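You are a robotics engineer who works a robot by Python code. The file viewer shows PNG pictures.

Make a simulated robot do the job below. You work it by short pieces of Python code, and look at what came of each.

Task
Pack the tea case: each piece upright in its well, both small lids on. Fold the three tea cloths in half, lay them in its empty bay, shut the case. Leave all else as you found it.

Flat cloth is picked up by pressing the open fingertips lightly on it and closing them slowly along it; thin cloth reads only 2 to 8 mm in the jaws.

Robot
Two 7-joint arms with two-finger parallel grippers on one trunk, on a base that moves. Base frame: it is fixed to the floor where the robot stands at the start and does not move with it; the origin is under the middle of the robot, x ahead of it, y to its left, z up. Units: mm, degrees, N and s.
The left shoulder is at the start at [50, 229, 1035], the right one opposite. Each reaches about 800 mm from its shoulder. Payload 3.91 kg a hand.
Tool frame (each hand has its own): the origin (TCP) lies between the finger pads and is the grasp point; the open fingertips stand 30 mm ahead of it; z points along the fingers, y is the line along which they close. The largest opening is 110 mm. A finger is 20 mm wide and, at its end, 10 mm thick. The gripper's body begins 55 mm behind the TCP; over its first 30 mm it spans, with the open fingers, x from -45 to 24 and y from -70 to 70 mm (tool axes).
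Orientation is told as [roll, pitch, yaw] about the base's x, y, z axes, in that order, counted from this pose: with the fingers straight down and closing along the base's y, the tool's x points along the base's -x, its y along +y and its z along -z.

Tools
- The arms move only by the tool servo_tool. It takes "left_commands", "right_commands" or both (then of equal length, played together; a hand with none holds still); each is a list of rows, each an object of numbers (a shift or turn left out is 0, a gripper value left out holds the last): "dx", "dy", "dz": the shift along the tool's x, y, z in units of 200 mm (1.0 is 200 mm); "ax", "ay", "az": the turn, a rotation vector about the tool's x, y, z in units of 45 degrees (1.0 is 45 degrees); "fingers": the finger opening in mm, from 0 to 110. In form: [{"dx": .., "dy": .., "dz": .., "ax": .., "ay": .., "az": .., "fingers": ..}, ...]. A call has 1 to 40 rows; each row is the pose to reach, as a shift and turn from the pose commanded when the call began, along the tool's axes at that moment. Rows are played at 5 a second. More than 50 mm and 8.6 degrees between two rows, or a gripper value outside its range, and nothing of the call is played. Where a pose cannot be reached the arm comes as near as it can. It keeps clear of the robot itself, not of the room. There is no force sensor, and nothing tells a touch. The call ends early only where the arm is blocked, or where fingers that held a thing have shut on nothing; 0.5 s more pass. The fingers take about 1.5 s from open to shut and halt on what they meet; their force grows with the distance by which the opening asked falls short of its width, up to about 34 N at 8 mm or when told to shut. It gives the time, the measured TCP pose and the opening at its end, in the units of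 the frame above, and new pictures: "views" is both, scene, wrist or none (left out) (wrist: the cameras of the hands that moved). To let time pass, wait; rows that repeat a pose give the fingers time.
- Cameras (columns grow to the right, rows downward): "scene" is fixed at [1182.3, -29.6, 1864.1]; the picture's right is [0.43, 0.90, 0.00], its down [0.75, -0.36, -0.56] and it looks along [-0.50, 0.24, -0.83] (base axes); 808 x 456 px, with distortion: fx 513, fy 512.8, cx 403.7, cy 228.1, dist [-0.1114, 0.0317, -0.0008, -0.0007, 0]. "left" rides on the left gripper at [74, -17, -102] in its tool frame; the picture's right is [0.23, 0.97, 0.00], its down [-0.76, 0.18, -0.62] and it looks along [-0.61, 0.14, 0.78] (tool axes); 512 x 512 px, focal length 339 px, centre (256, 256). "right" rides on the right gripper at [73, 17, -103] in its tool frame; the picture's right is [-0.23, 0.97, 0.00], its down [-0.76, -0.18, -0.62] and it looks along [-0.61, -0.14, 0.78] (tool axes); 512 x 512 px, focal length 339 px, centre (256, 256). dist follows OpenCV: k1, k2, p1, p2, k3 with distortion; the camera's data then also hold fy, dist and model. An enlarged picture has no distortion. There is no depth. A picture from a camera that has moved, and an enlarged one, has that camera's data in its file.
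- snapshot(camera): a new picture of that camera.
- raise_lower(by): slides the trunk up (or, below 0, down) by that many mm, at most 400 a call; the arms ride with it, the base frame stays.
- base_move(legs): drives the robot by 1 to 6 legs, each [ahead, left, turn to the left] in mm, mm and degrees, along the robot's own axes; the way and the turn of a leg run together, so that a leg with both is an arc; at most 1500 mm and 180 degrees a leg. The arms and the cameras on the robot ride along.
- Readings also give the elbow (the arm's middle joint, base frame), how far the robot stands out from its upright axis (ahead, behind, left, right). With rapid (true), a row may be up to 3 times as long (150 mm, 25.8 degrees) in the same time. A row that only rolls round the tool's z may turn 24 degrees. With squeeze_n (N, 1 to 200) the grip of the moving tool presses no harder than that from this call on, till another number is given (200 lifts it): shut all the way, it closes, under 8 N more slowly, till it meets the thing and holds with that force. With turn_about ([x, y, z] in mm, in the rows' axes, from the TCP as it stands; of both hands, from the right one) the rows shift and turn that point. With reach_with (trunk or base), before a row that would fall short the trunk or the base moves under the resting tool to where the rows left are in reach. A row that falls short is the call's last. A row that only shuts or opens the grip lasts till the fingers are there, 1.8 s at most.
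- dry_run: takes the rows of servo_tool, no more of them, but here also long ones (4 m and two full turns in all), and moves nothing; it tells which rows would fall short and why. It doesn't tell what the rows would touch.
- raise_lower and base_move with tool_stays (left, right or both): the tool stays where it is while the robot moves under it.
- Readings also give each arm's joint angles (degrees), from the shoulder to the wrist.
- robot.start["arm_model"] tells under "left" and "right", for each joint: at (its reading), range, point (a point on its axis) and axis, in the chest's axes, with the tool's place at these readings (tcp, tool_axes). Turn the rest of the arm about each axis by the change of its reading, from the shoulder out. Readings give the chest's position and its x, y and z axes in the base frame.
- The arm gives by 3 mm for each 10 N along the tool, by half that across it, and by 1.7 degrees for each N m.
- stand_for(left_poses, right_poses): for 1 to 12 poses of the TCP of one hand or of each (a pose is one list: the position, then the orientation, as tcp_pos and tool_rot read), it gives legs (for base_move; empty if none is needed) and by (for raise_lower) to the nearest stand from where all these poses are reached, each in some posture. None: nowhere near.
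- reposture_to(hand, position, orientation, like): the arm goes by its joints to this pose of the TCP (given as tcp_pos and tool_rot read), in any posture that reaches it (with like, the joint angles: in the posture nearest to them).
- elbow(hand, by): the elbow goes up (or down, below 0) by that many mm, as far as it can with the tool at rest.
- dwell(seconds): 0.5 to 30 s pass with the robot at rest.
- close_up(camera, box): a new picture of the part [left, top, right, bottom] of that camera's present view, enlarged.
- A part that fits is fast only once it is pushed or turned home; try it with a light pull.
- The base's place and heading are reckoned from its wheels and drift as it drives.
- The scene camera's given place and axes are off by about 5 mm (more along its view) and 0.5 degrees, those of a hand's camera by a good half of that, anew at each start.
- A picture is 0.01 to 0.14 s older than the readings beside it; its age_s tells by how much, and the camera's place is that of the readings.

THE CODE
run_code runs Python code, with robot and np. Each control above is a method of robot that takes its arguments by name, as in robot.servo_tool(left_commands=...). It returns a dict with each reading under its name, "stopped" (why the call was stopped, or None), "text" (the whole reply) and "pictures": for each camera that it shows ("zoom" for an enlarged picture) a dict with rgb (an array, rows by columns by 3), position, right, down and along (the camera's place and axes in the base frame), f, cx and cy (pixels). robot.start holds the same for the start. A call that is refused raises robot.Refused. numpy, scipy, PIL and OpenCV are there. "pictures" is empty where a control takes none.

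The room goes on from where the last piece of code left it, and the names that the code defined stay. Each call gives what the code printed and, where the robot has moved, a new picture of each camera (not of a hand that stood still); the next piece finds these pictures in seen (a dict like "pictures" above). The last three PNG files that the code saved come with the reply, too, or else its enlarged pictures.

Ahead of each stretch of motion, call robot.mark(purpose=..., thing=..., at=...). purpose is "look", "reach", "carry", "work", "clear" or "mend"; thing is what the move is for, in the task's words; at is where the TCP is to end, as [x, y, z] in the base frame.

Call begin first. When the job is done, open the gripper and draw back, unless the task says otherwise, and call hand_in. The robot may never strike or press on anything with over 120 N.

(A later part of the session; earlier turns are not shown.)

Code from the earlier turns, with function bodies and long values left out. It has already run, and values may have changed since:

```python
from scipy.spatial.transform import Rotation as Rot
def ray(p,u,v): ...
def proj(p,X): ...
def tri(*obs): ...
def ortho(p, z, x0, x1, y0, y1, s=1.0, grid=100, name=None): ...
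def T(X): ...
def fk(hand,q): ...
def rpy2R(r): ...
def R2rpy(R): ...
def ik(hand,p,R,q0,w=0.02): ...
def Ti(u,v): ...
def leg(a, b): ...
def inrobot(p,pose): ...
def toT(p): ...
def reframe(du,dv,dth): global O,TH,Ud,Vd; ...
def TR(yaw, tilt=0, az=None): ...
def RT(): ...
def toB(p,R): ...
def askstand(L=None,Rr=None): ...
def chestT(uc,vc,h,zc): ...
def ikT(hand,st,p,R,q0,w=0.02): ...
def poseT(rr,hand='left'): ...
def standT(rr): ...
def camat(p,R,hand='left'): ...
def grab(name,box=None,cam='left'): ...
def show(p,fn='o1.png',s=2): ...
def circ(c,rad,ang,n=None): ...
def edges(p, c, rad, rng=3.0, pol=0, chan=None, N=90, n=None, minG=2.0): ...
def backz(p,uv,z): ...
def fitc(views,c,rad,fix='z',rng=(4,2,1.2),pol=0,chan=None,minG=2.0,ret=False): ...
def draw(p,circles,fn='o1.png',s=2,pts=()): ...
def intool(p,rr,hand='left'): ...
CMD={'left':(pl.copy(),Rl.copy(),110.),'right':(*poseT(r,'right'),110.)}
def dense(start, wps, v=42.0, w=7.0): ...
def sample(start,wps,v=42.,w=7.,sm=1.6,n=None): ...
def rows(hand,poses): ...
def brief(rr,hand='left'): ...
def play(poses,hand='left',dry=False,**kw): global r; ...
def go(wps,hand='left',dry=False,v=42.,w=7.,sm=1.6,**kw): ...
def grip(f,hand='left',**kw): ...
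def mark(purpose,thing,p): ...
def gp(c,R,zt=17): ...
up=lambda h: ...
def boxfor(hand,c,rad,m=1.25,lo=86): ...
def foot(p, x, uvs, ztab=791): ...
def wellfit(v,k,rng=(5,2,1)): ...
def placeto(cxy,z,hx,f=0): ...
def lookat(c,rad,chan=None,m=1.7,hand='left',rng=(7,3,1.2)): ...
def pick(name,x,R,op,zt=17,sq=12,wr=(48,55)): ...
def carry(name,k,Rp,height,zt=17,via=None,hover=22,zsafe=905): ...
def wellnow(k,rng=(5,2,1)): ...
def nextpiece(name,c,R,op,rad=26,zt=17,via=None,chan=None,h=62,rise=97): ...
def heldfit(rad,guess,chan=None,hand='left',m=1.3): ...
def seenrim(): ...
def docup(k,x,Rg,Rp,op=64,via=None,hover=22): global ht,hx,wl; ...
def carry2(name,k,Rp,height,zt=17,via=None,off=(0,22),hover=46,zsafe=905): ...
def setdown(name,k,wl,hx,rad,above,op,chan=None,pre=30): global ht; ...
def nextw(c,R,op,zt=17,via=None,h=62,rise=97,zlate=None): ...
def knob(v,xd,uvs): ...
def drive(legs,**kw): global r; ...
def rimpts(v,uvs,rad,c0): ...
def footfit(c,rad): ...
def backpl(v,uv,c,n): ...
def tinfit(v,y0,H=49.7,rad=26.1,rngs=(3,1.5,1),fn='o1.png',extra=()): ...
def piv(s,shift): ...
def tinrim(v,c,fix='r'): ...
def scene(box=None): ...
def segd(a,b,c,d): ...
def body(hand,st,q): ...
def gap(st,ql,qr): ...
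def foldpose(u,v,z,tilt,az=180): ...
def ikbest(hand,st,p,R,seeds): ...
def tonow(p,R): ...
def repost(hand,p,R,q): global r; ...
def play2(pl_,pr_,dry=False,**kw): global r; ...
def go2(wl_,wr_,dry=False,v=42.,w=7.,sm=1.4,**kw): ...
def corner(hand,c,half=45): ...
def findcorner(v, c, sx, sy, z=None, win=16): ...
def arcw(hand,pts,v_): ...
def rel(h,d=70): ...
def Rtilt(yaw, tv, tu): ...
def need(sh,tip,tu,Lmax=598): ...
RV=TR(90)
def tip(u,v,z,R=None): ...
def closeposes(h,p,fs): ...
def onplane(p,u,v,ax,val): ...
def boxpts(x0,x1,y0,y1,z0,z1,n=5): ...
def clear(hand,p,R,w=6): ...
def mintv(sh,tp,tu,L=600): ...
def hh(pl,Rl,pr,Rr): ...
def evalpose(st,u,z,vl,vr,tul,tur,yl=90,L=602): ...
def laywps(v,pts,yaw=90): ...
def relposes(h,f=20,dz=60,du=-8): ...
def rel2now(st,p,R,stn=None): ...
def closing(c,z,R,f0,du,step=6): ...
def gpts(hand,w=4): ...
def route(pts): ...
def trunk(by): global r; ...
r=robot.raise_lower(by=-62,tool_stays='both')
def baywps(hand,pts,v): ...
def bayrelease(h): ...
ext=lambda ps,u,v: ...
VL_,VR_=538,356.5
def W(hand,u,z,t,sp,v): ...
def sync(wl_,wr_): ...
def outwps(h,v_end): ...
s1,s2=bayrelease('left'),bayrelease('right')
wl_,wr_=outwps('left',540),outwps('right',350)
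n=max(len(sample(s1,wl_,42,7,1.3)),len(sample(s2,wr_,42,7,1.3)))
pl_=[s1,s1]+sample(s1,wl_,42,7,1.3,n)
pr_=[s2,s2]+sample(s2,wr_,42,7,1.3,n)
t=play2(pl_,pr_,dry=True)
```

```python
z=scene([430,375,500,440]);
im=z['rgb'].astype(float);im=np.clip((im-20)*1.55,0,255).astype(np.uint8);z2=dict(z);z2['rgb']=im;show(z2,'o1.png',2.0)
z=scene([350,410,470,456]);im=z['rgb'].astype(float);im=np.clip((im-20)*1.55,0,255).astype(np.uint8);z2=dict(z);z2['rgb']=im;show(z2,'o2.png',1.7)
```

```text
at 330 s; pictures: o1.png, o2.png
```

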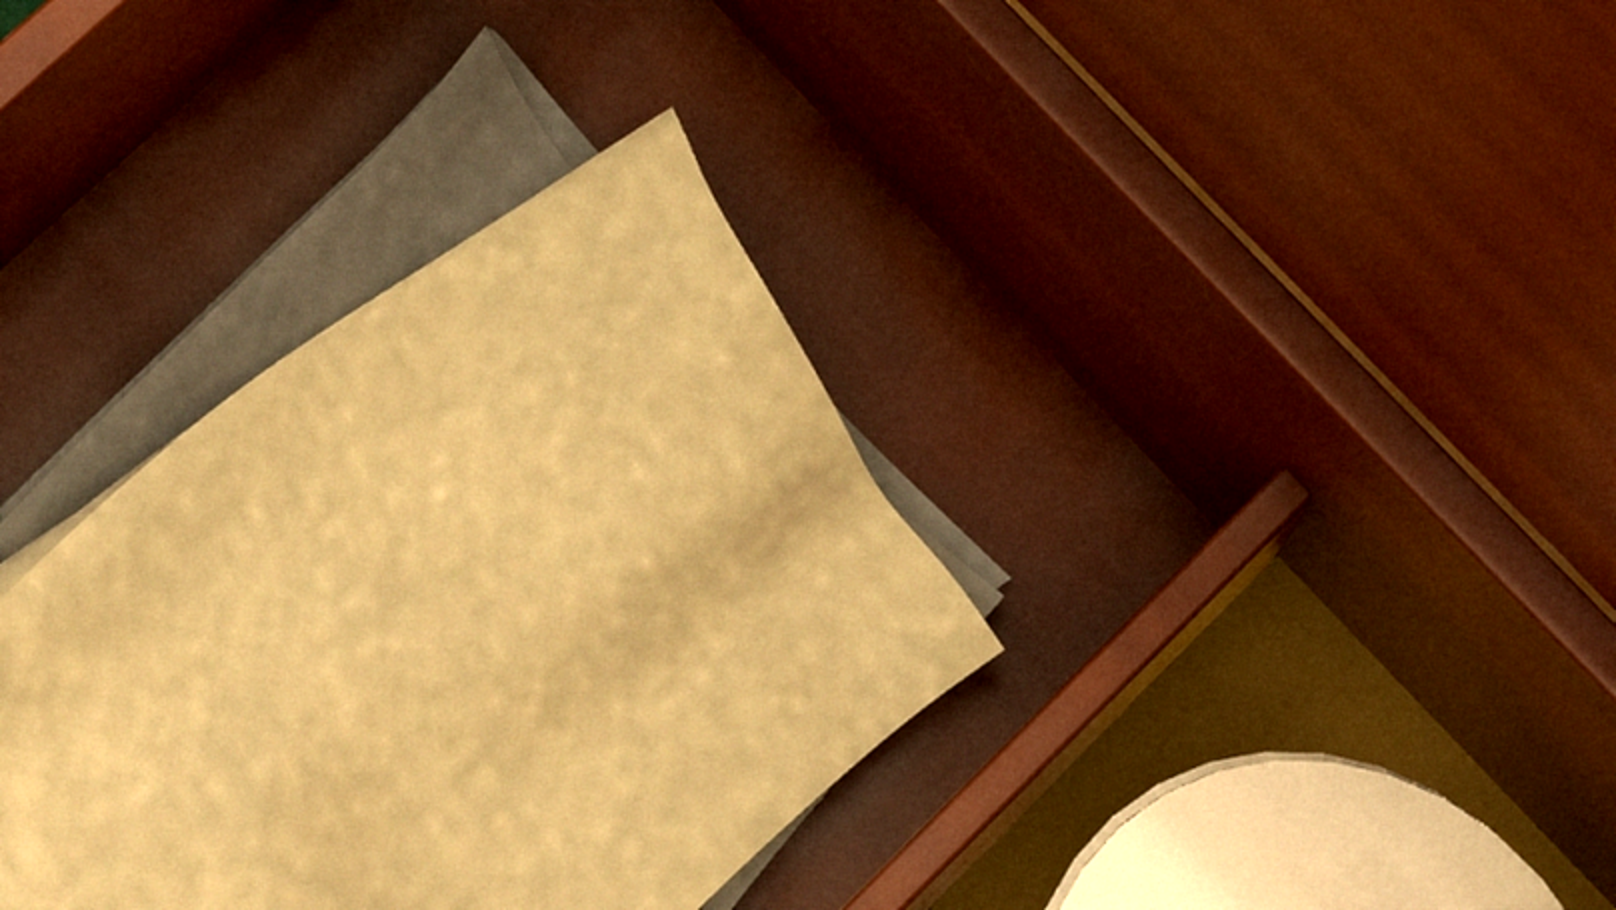

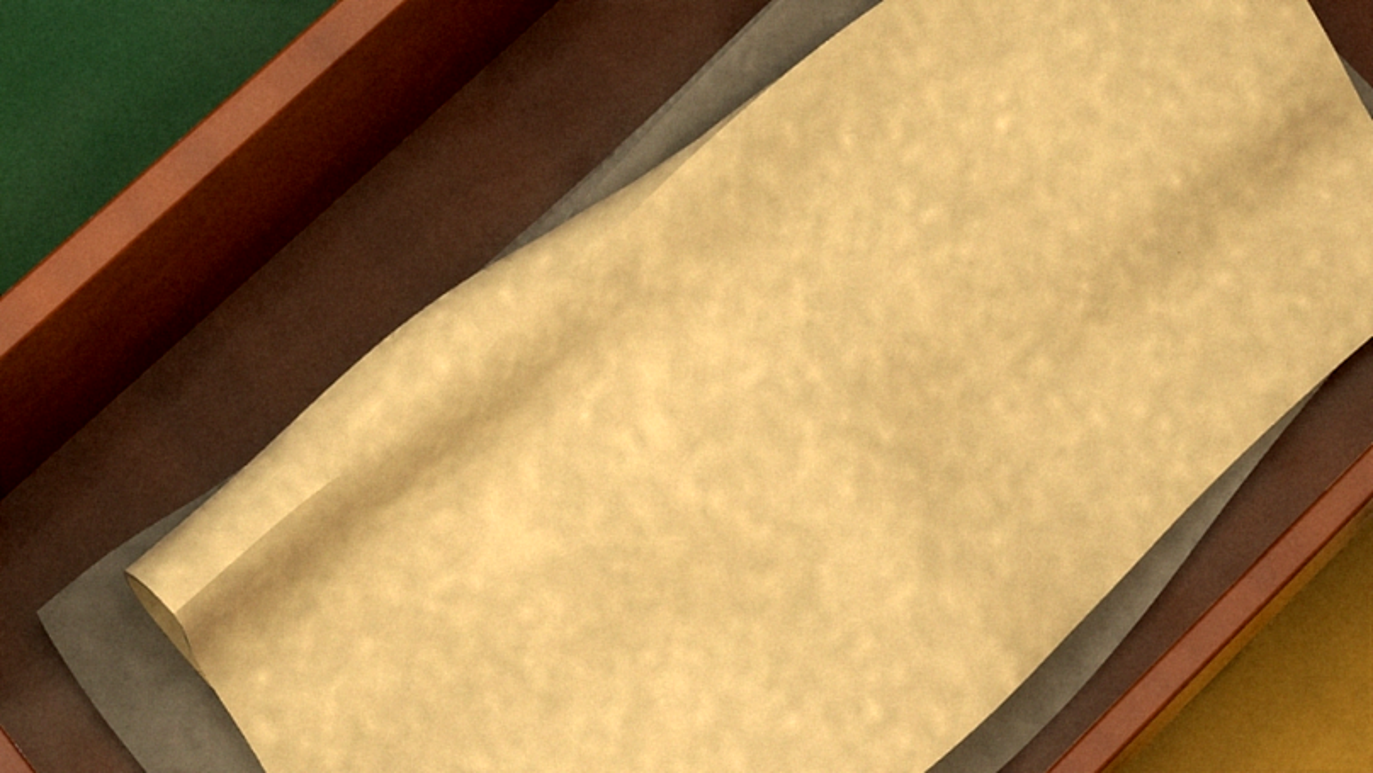

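```python
SB0=scene([330,350,510,456])
mark('mend','beige tea cloth',np.array([465,540,960.]))
trunk(62)
drive(route([(-298,388,-35)]));print(r['text'][-60:])
Rm=TR(90,3,0)
wl_=[(tip(330,440,975,TR(80)),TR(80),40),(tip(468,535,925,Rm),Rm,40)]
t=go(wl_,dry=True)
print(ikT('left',standT(r),tip(468,535,825,Rm),Rm,qh_left))
```

```text
t=331.7 left tcp [ 178.1  538.1 1021.7] err [-0.2 -2.2  0.4] 0.5 w 53.3 q [  87.   27.  -77.   95.   88. -103.  157.] elb [  47.  800. 1149.] chest z 1158.8 
t=331.7 right tcp [ 177.7  350.  1022.3] err [-0.5 -0.5  0.9] 0.1 w 53.6 q [  88.   28.  -78.   96.   90. -101.  -23.] elb [  45.   87. 1155.] chest z 1158.8 
base [-293.5  388.2] -34.7 None
t=333.9 left tcp [ 139.8  199.9 1022. ] err [-1.4 -1.7  0.4] 0.5 w 53.3 q [  87.   27.  -77.   95.   88. -103.  157.] elb [ 179.  490. 1150.] chest z 1158.6 
, -0.0001], [0.2999, 0.954, -0.0004], [0.0003, 0.0004, 1.0]]
13 every row is in reach
(array([ 67.3,  48.9, -62.9,  36.2,  72.6, -80.9, 109.5]), np.float64(0.0), np.float64(0.0), array([ 169.3,  615.5, 1083.1]))
at 334 s; pictures: scene, right, left, 554_zoom.png
```

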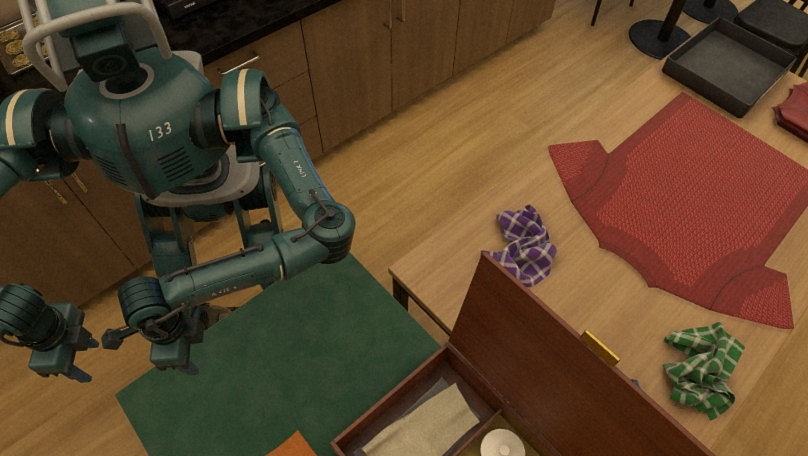

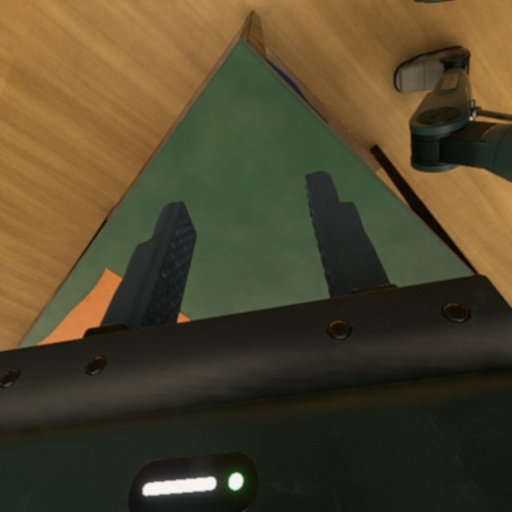

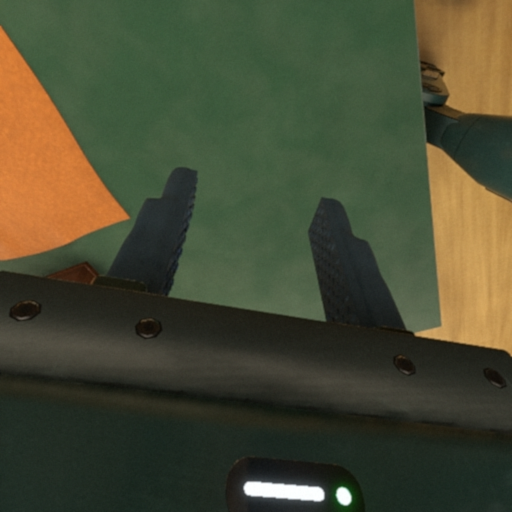

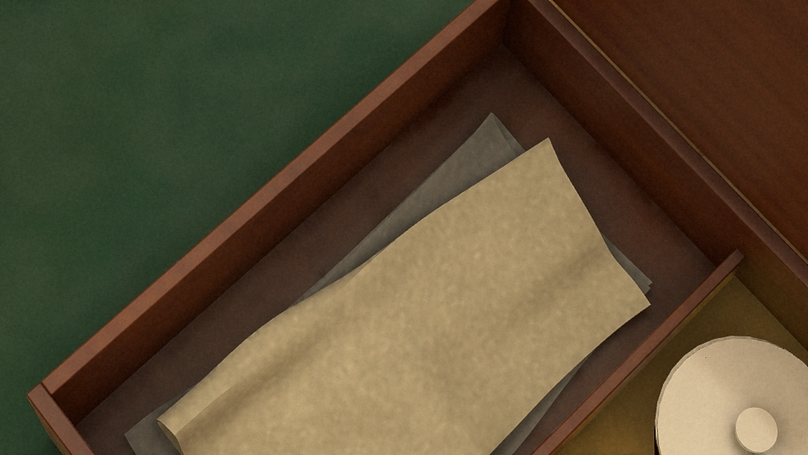

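```python
wl_=[(tip(330,440,965,TR(80)),TR(80),40),(tip(440,528,915,Rm),Rm,40)]
mark('mend','beige tea cloth',wl_[-1][0])
go(wl_)
M1=grab('l',cam='left');M1z=grab('l',[40,0,300,260],'left');show(M1z,'o1.png',2.2)
ortho(M1z,825,400,590,400,600,4,20,'o2.png')
```

```text
t=336.9 left tcp [437.  527.  949.3] err [-1.4 -1.   4.3] 0.4 w 40.3 q [ 81.  61. -78.  58.  82. -89. 122.] elb [ 161.  667. 1134.] chest z 1156.2
at 337 s; pictures: scene, left, o1.png, o2.png
```

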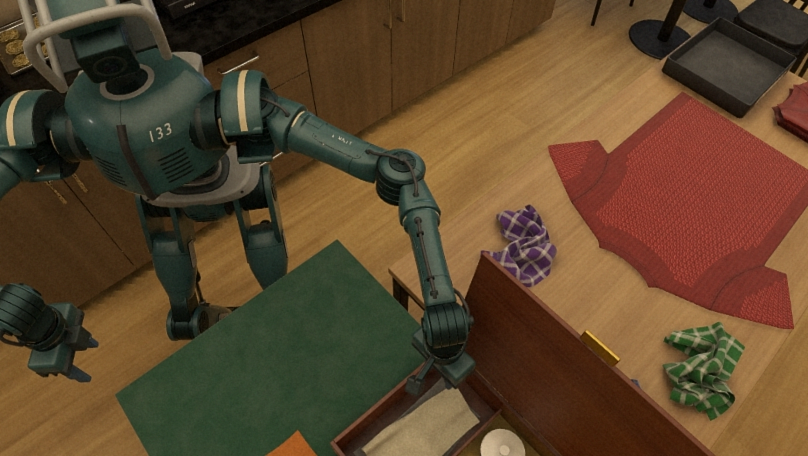

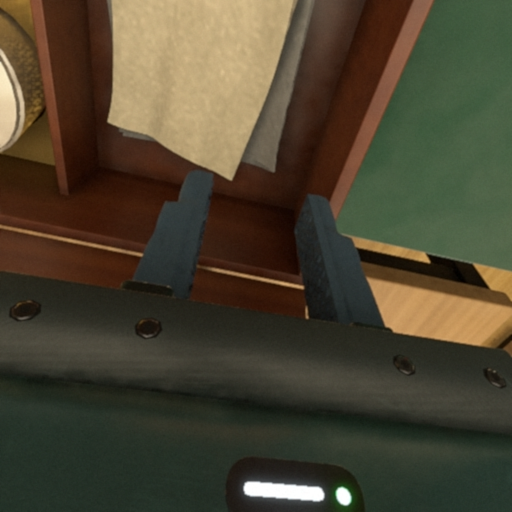

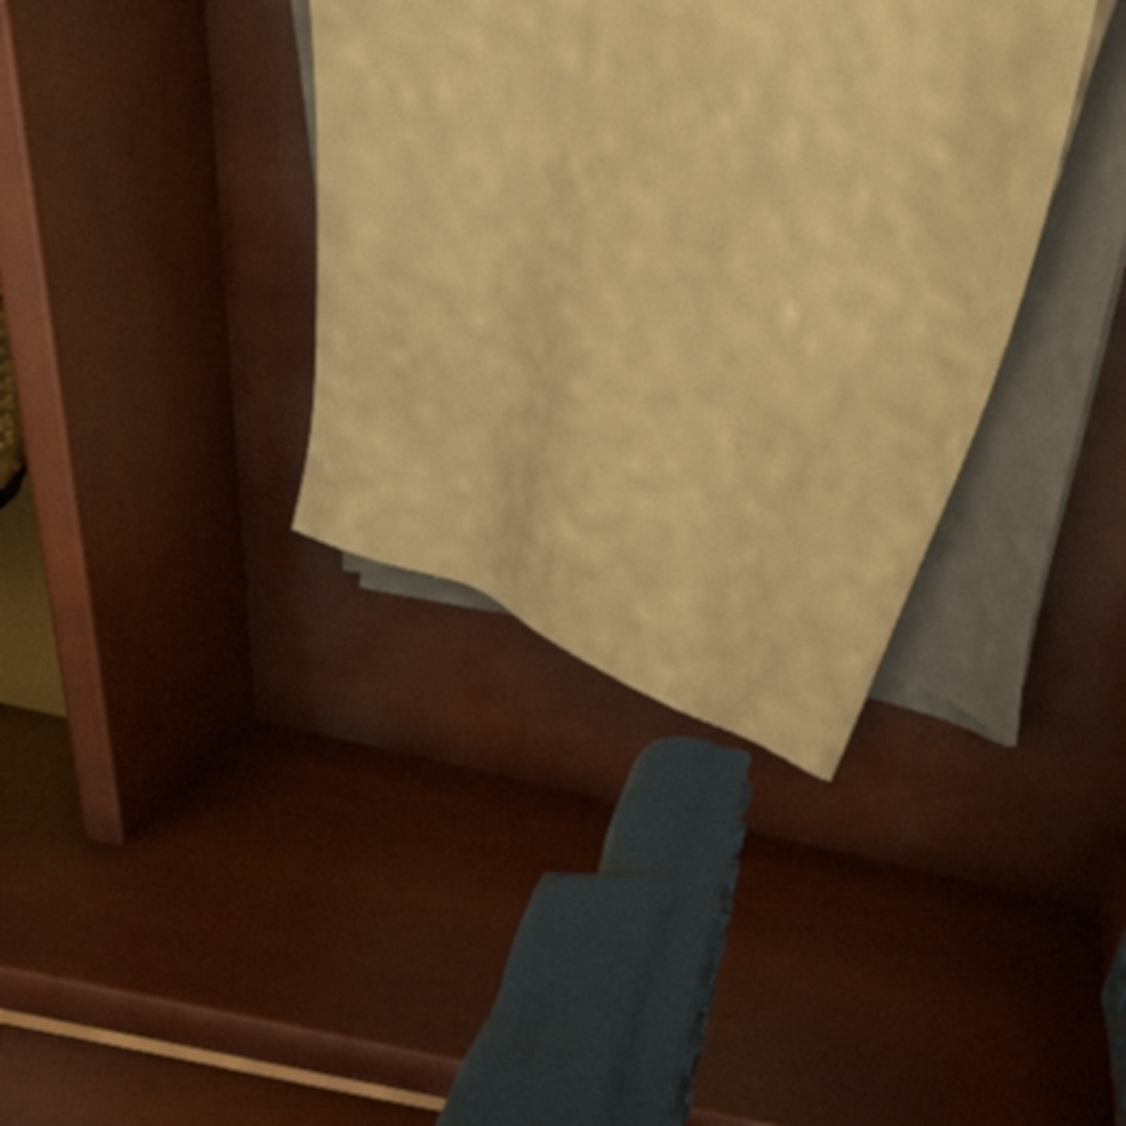

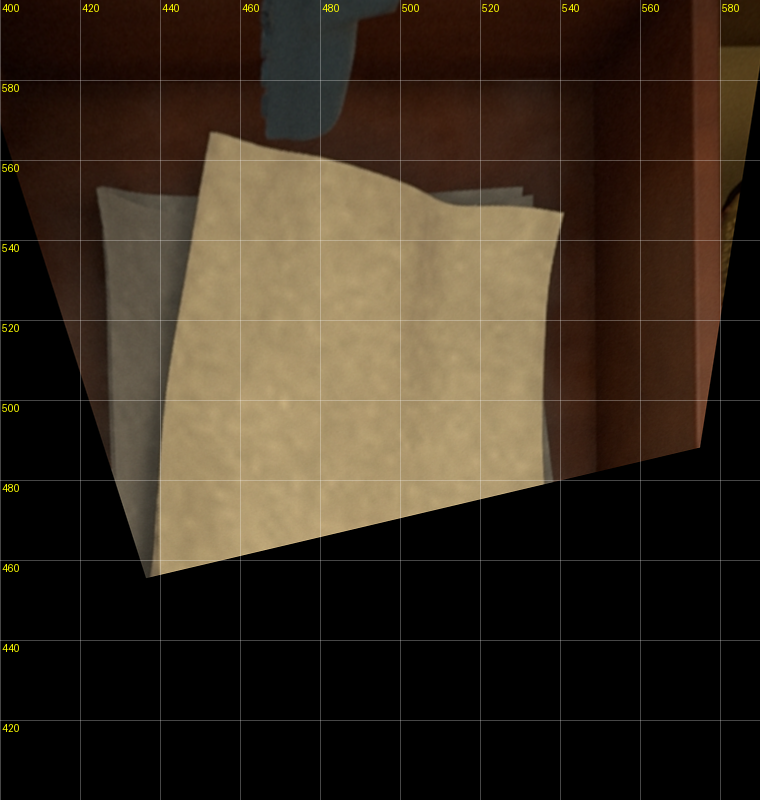

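```python
p,R,f=CMD['left'];CMD['left']=(p+np.array([-1.0,0,5.0]),R,f)
Rp=TR(85,6,-5)
for z in(822,): print(clear('left',tip(464,538,z,Rp)+[3,0,-2],Rp,44))
wl_=[(tip(466,537,880,Rp),Rp,44,25),(tip(464,538,840,Rp),Rp,44,20),(tip(464,538,825,Rp),Rp,44,8)]
t=go(wl_,dry=True)
if 'every row' in t:
    mark('mend','beige tea cloth',wl_[-1][0])
    go(wl_,sm=1.2)
    a=grab('l',[110,70,400,360],'left');show(a,'o1.png',2)
    ps=scene([390,340,510,440]);show(ps,'o2.png',1.4)
```

```text
(3, 'lid')
8 every row is in reach
t=339.4 left tcp [461.2 538.3 854.8] err [ 0.4  0.1 -0. ] 0.6 w 43.3 q [ 71.  55. -77.  46.  82. -75. 110.] elb [ 165.  643. 1096.] chest z 1156.2
at 339 s; pictures: scene, left, o1.png, o2.png
```

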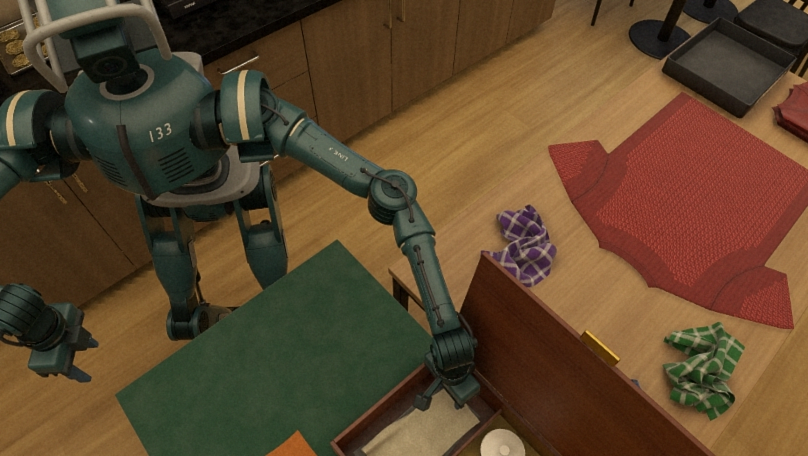

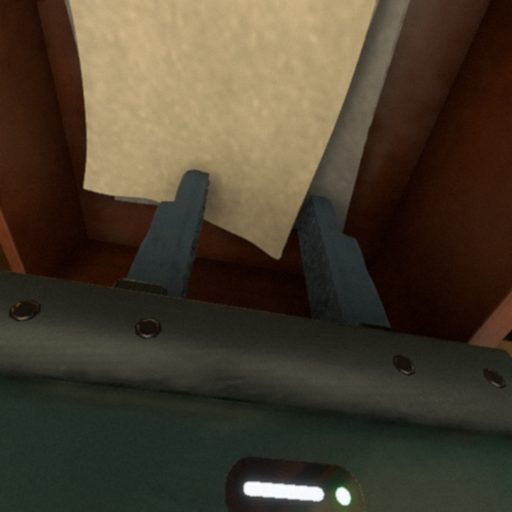

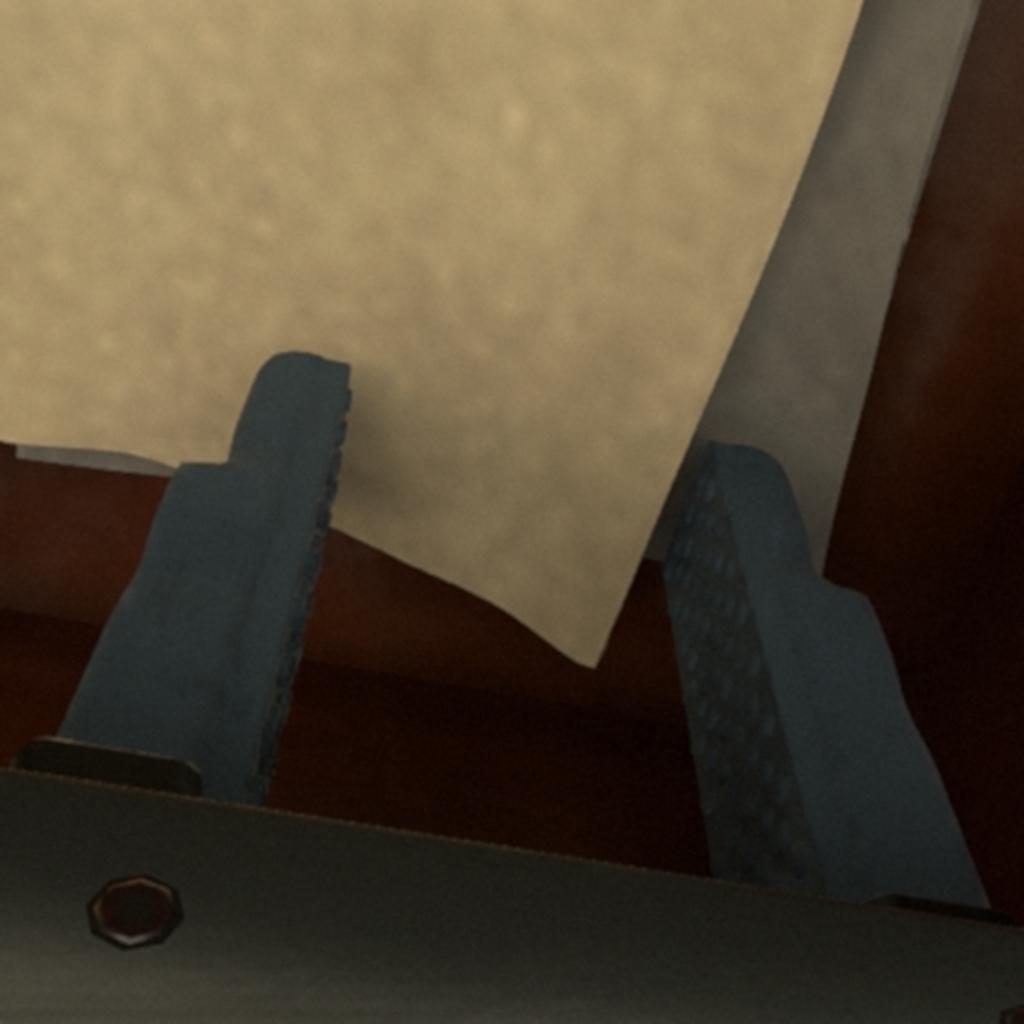

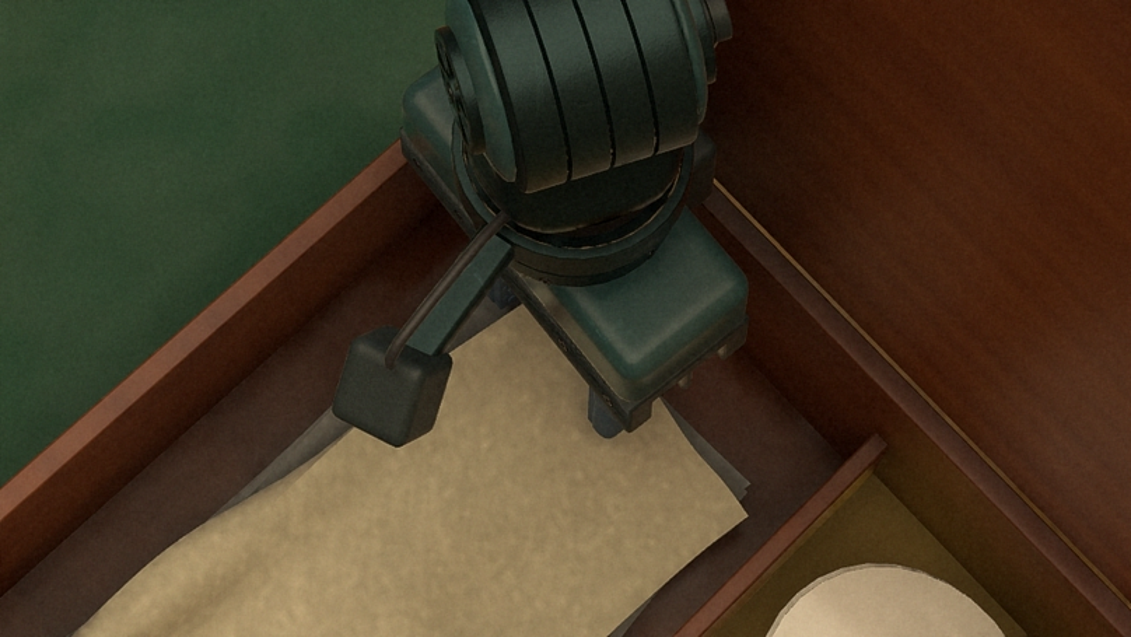

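```python
print(tri((a,595/2,667/2),(M1z,832/2.2,780/2.2)),tri((a,17/2,458/2),(M1z,361/2.2,587/2.2)))
play([(tip(464,538,823,Rp),Rp,44),(tip(464,538,821,Rp),Rp,44)])
a2=grab('l',[110,70,400,360],'left');show(a2,'o1.png',2)
```

```text
(array([450.7, 562. , 832.9]), [1.6, 1.6]) (array([535.9, 559.5, 810.5]), [0.3, 0.3])
t=340.2 left tcp [460.7 538.4 851.7] err [-0.1  0.1  0.9] 0.6 w 43.3 q [ 70.  55. -77.  46.  82. -74. 110.] elb [ 164.  643. 1095.] chest z 1156.3
at 340 s; pictures: scene, left, o1.png
```

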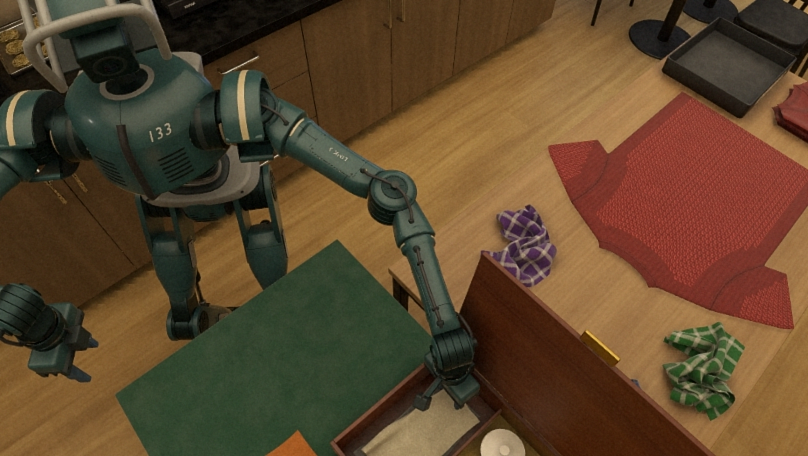

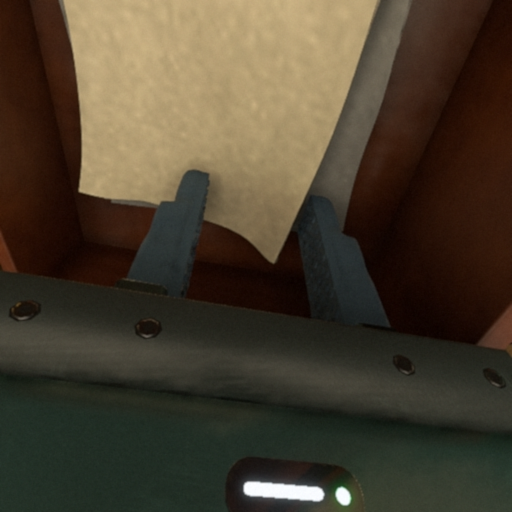

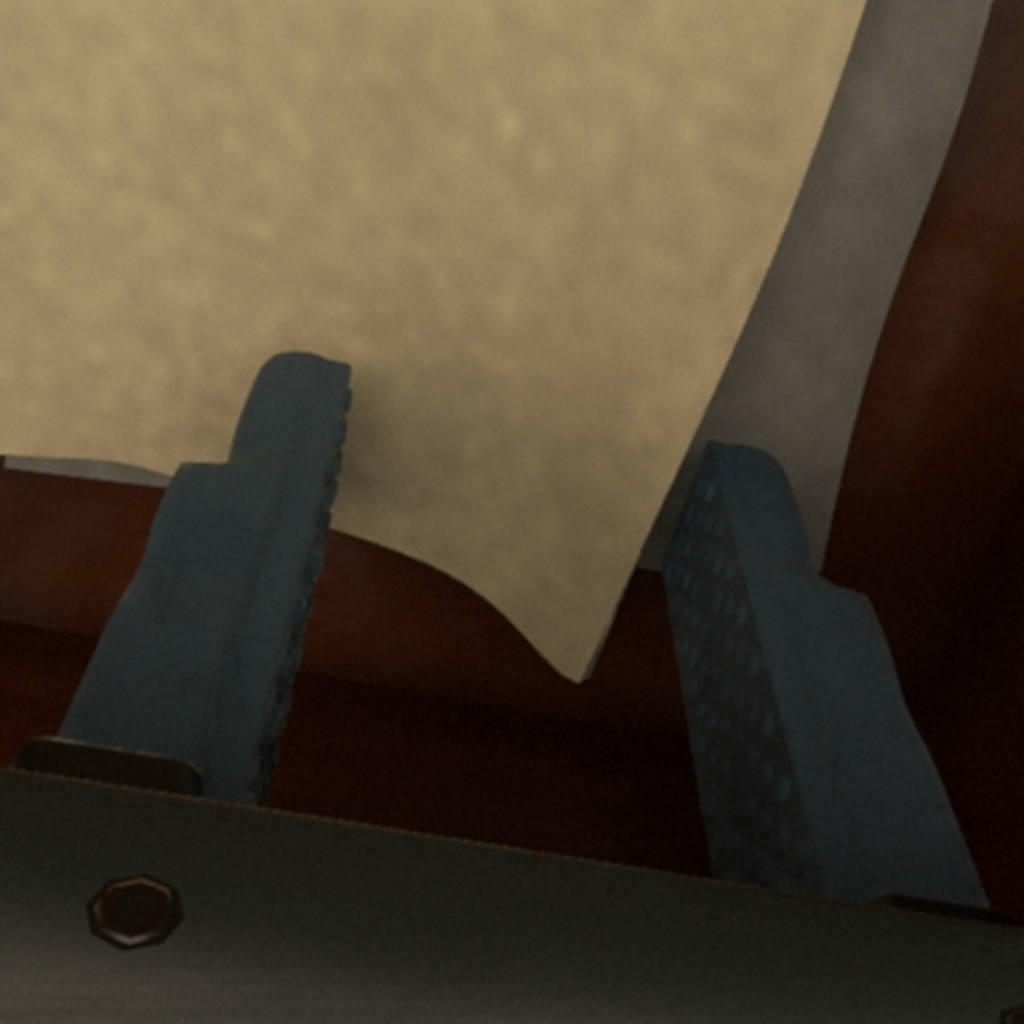

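```python
ps_=[]
fs=[42,37,31,25,19,13,7,0,0]
for i,f in enumerate(fs):
    k=min(1,(i+1)/2);R=TR(85,6-5*k,-5)
    inner=486-10*max(0,(i-1))/(len(fs)-2)
    c=inner-f/2;zc=823.3+0.15*i-np.sin(np.radians(6-5*k))*f/2
    ps_.append((tip(c,538-(c-464)*0.087,zc,R),R,f))
print(ikT('left',standT(r),ps_[-1][0],ps_[-1][1],qh_left)[0])
t=play(ps_,dry=True)
if 'every row' in t:
    play(ps_)
    a2=grab('l',[110,70,400,360],'left');show(a2,'o1.png',2)
```

```text
[ 72.2  42.  -64.5  20.1  72.8 -81.3  96. ]
9 every row is in reach
t=342.4 left tcp [475.  537.5 854.5] err [-0.5  0.5  0. ] 0.4 w 8.3 q [ 74.  43. -76.  21.  83. -80.  97.] elb [ 178.  577. 1096.] chest z 1156.2
at 342 s; pictures: scene, left, o1.png
```

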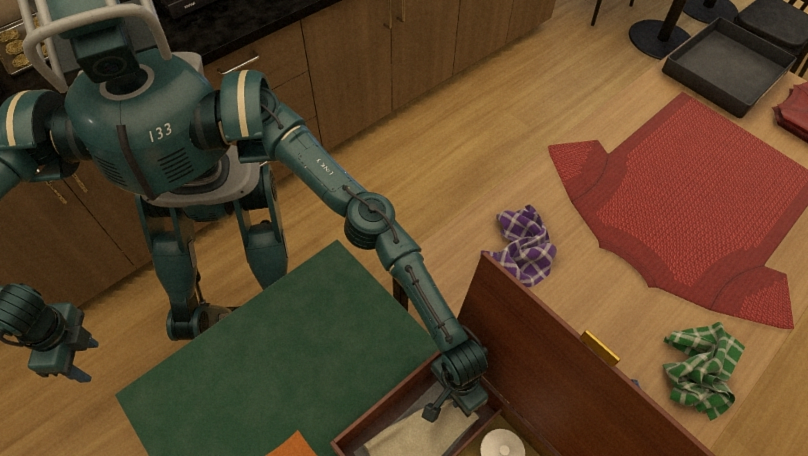

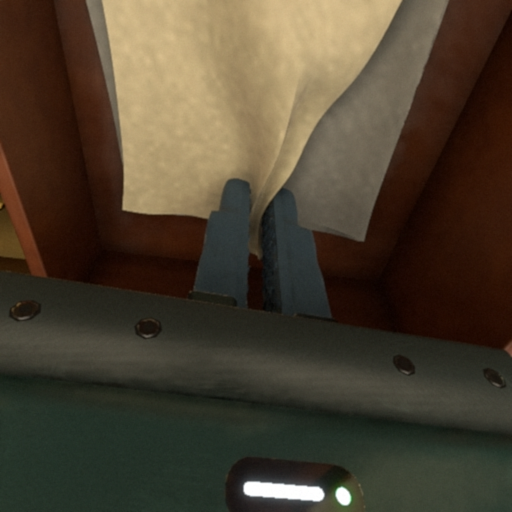

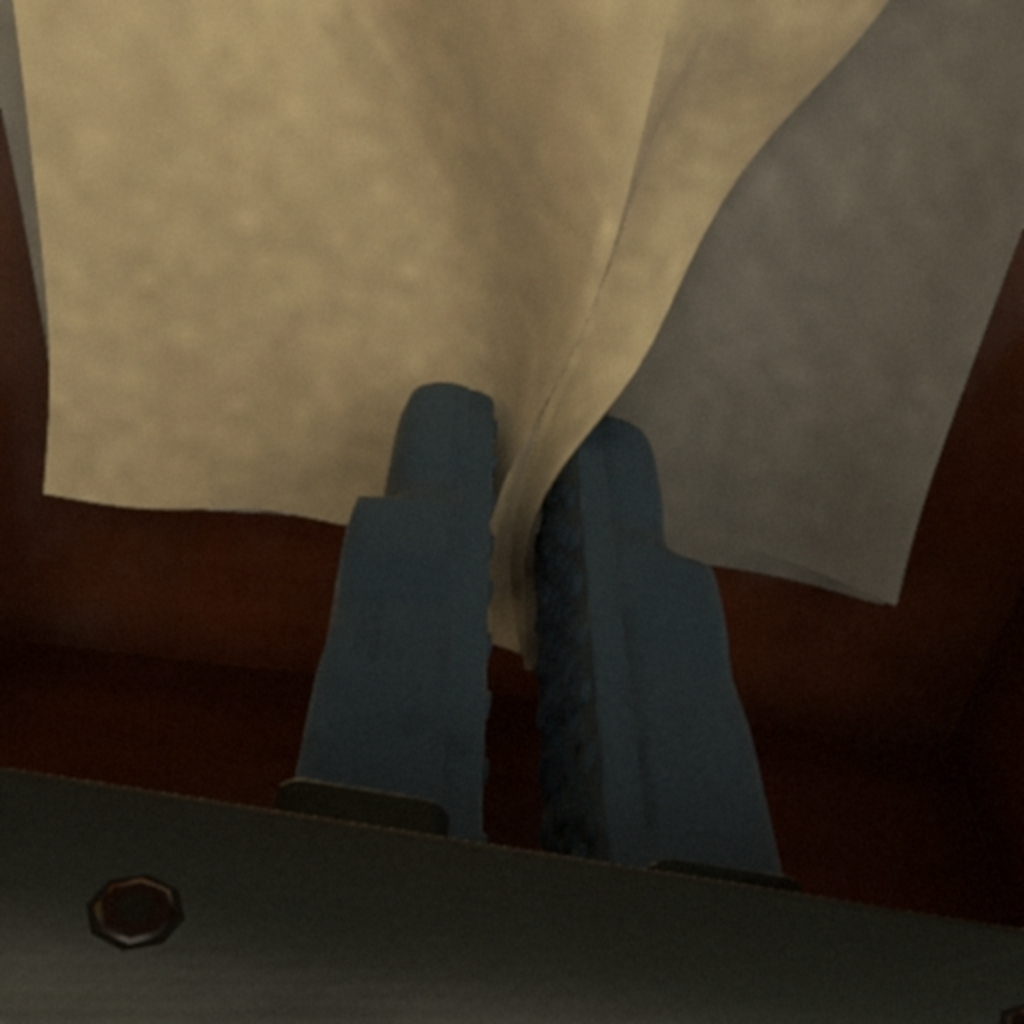

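```python
Ra=TR(85,6,-5);Rb=TR(85,16,-5)
wl_=[(tip(478,535,850,Ra),Ra,0,14),(tip(490,520,900,Ra),Ra,0,18),(tip(512,492,945,Rb),Rb,0,18)]
t=go(wl_,dry=True)
if 'every row' in t:
    mark('mend','beige tea cloth',wl_[-1][0])
    go(wl_,sm=1.2)
    a=grab('l',cam='left');show(a,'o1.png',2)
    ps=scene([330,350,510,456]);show(ps,'o2.png',1.6)
```

```text
10 every row is in reach
t=344.7 left tcp [503.4 491.8 973.3] err [-0.4 -0.9 -0.5] 0.6 w 7.8 q [ 84.  51. -77.  45.  75. -79. 114.] elb [ 177.  618. 1141.] chest z 1157.4
at 345 s; pictures: scene, left, o1.png, o2.png
```

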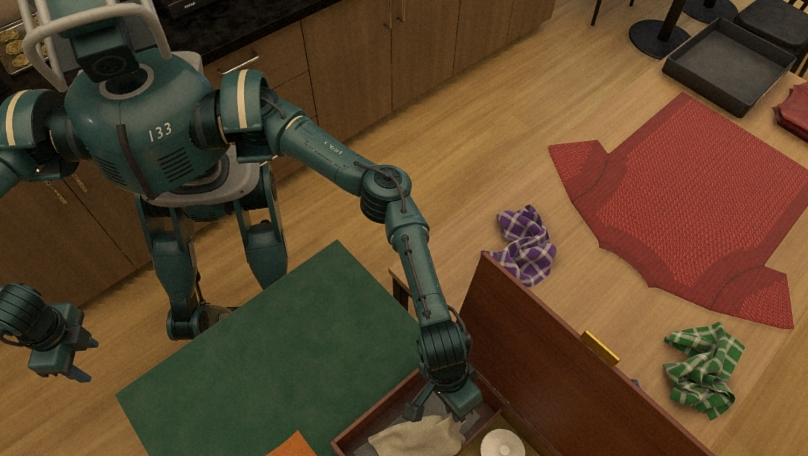

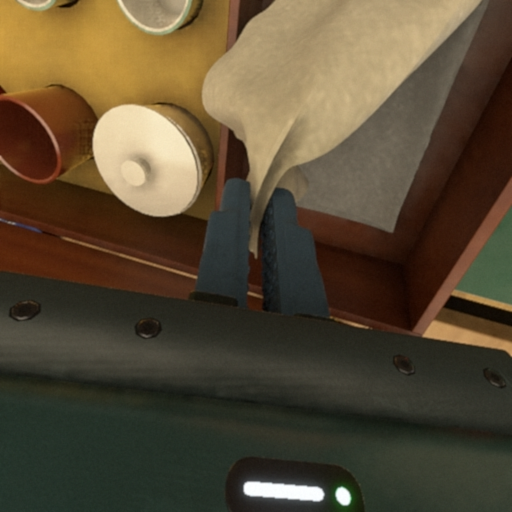

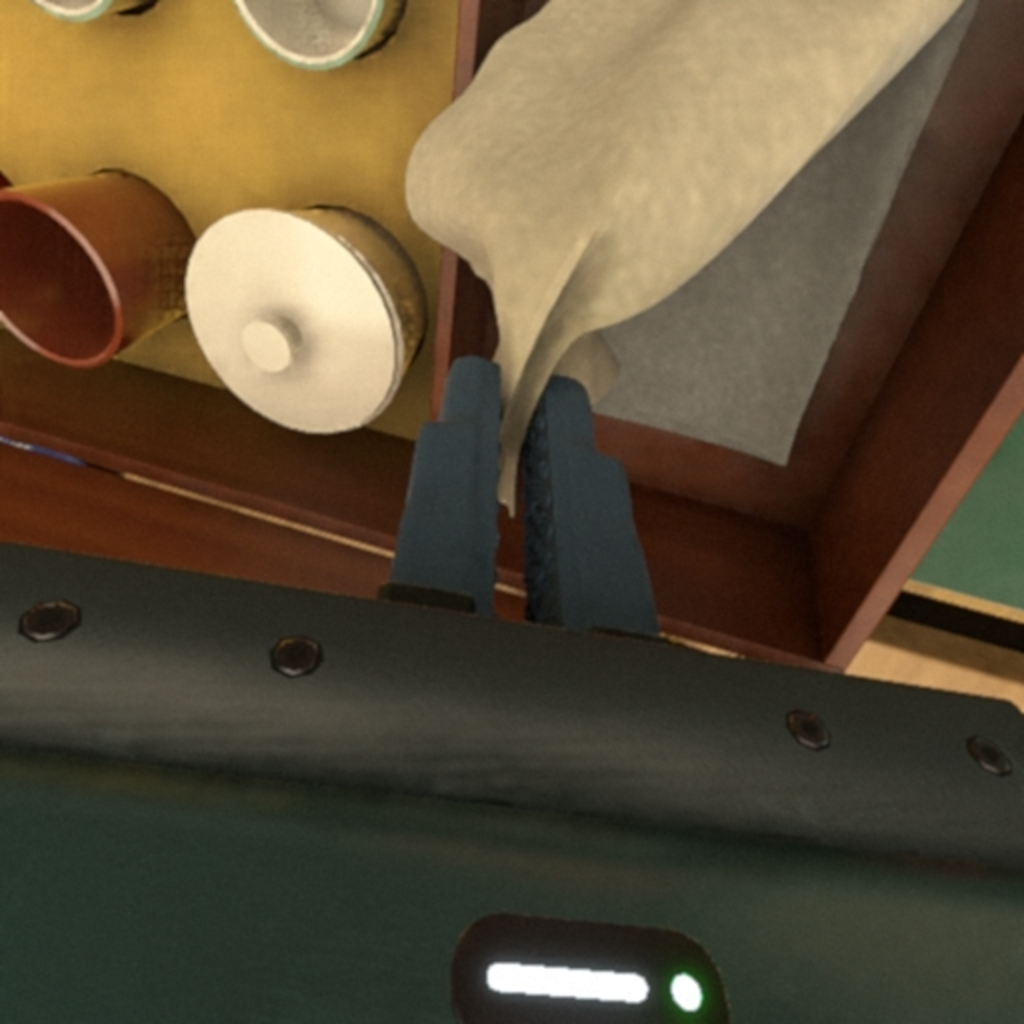

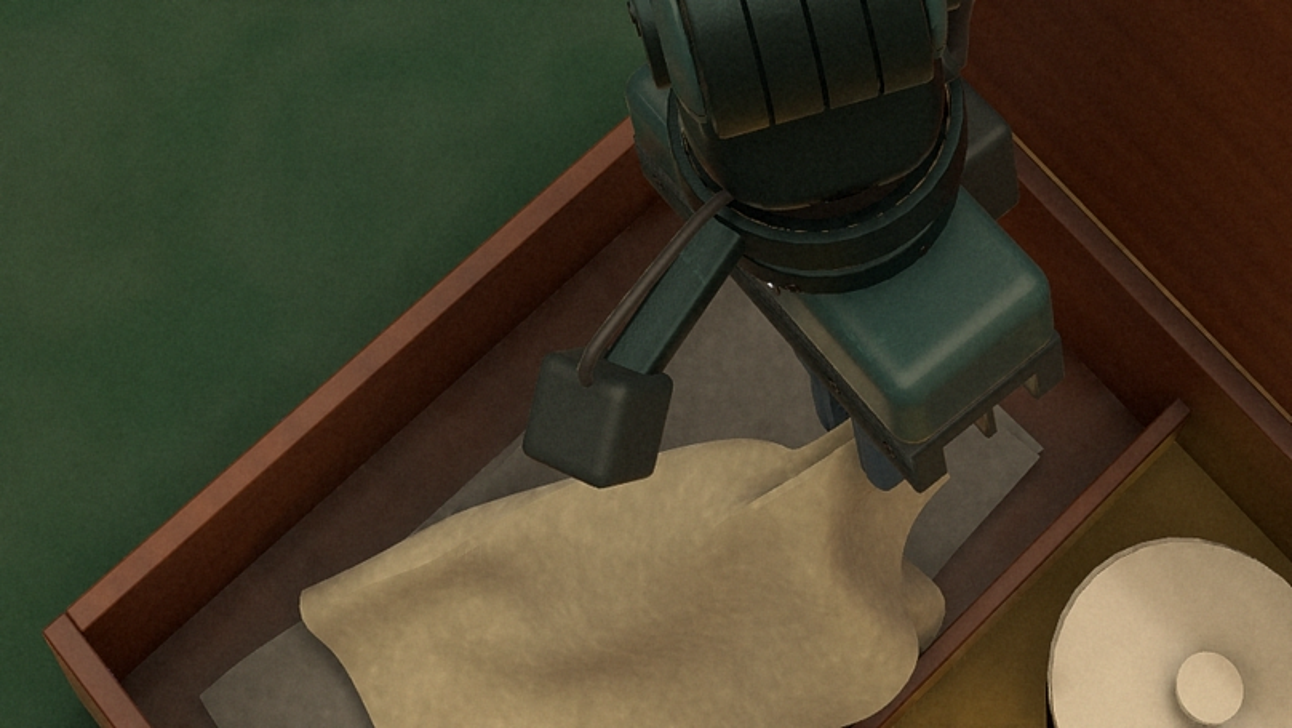

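```python
Rc_=TR(85,28,-5);Rd=TR(85,18,-20);Re=TR(85,10,-30)
wl_=[(tip(500,440,1030,Rc_),Rc_,0,28),(tip(480,410,1120,Rc_),Rc_,0,30),(tip(330,360,1130,Rc_),Rc_,0,38),(tip(160,310,1075,Rd),Rd,0,36),(tip(115,290,1060,Rd),Rd,0,22)]
t=go(wl_,dry=True)
if 'every row' in t:
    mark('mend','beige tea cloth',wl_[-1][0])
    go(wl_)
    a=grab('l',cam='left');show(a,'o1.png',1.6)
    ps=scene([60,200,520,456]);show(ps,'o2.png',1.6)
```

```text
20 left hand would fall short: row 16, 17, 18, 19, 20 (row 16: joint 3, 7 at its end (1 is at the shoulder); short by 25.0 mm and 1.0 degrees; another posture of the arm reaches the last pose; with reach_with the robot looks for a place from which the rows are in reach)
at 345 s; pictures: scene
```

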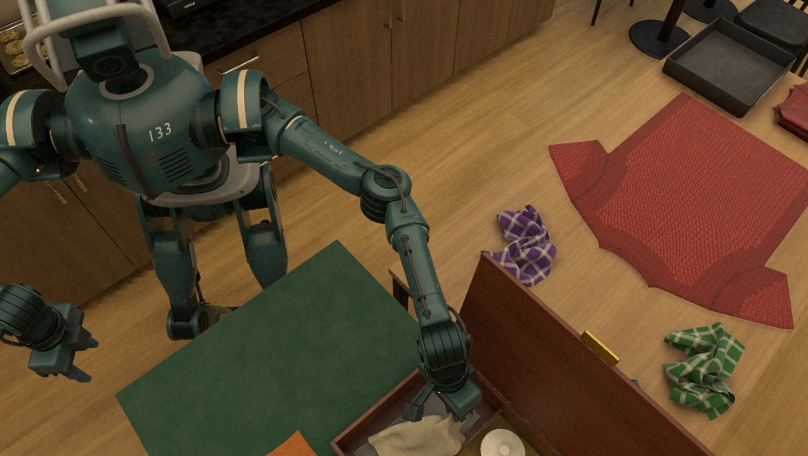

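```python
Rc2=TR(72,26,-15);Rd=TR(52,18,-35)
wl_=[(tip(500,440,1030,Rc_),Rc_,0,28),(tip(480,410,1120,Rc_),Rc_,0,30),(tip(330,360,1130,Rc2),Rc2,0,38),(tip(170,305,1080,Rd),Rd,0,36),(tip(125,290,1062,Rd),Rd,0,22)]
Rf=TR(62,8,-35);Rg=TR(88,0)
tail=[(tip(165,375,960,Rf),Rf,0,22),(tip(240,520,830,Rg),Rg,0,22)]
t=go(wl_+tail,dry=True)
if 'every row' in t:
    mark('mend','beige tea cloth',wl_[-1][0])
    go(wl_)
    a=grab('l',cam='left');show(a,'o1.png',1.6)
    ps=scene([60,200,520,456]);show(ps,'o2.png',1.6)
```

```text
36 every row is in reach
t=349.5 left tcp [ 116.8  293.3 1087. ] err [-0.6 -2.  -3.5] 0.4 w 5.2 q [  97.   46.  -74.  126.   88. -101.  165.] elb [ 181.  594. 1190.] chest z 1158.1
at 351 s; pictures: scene, left, o1.png, o2.png
```

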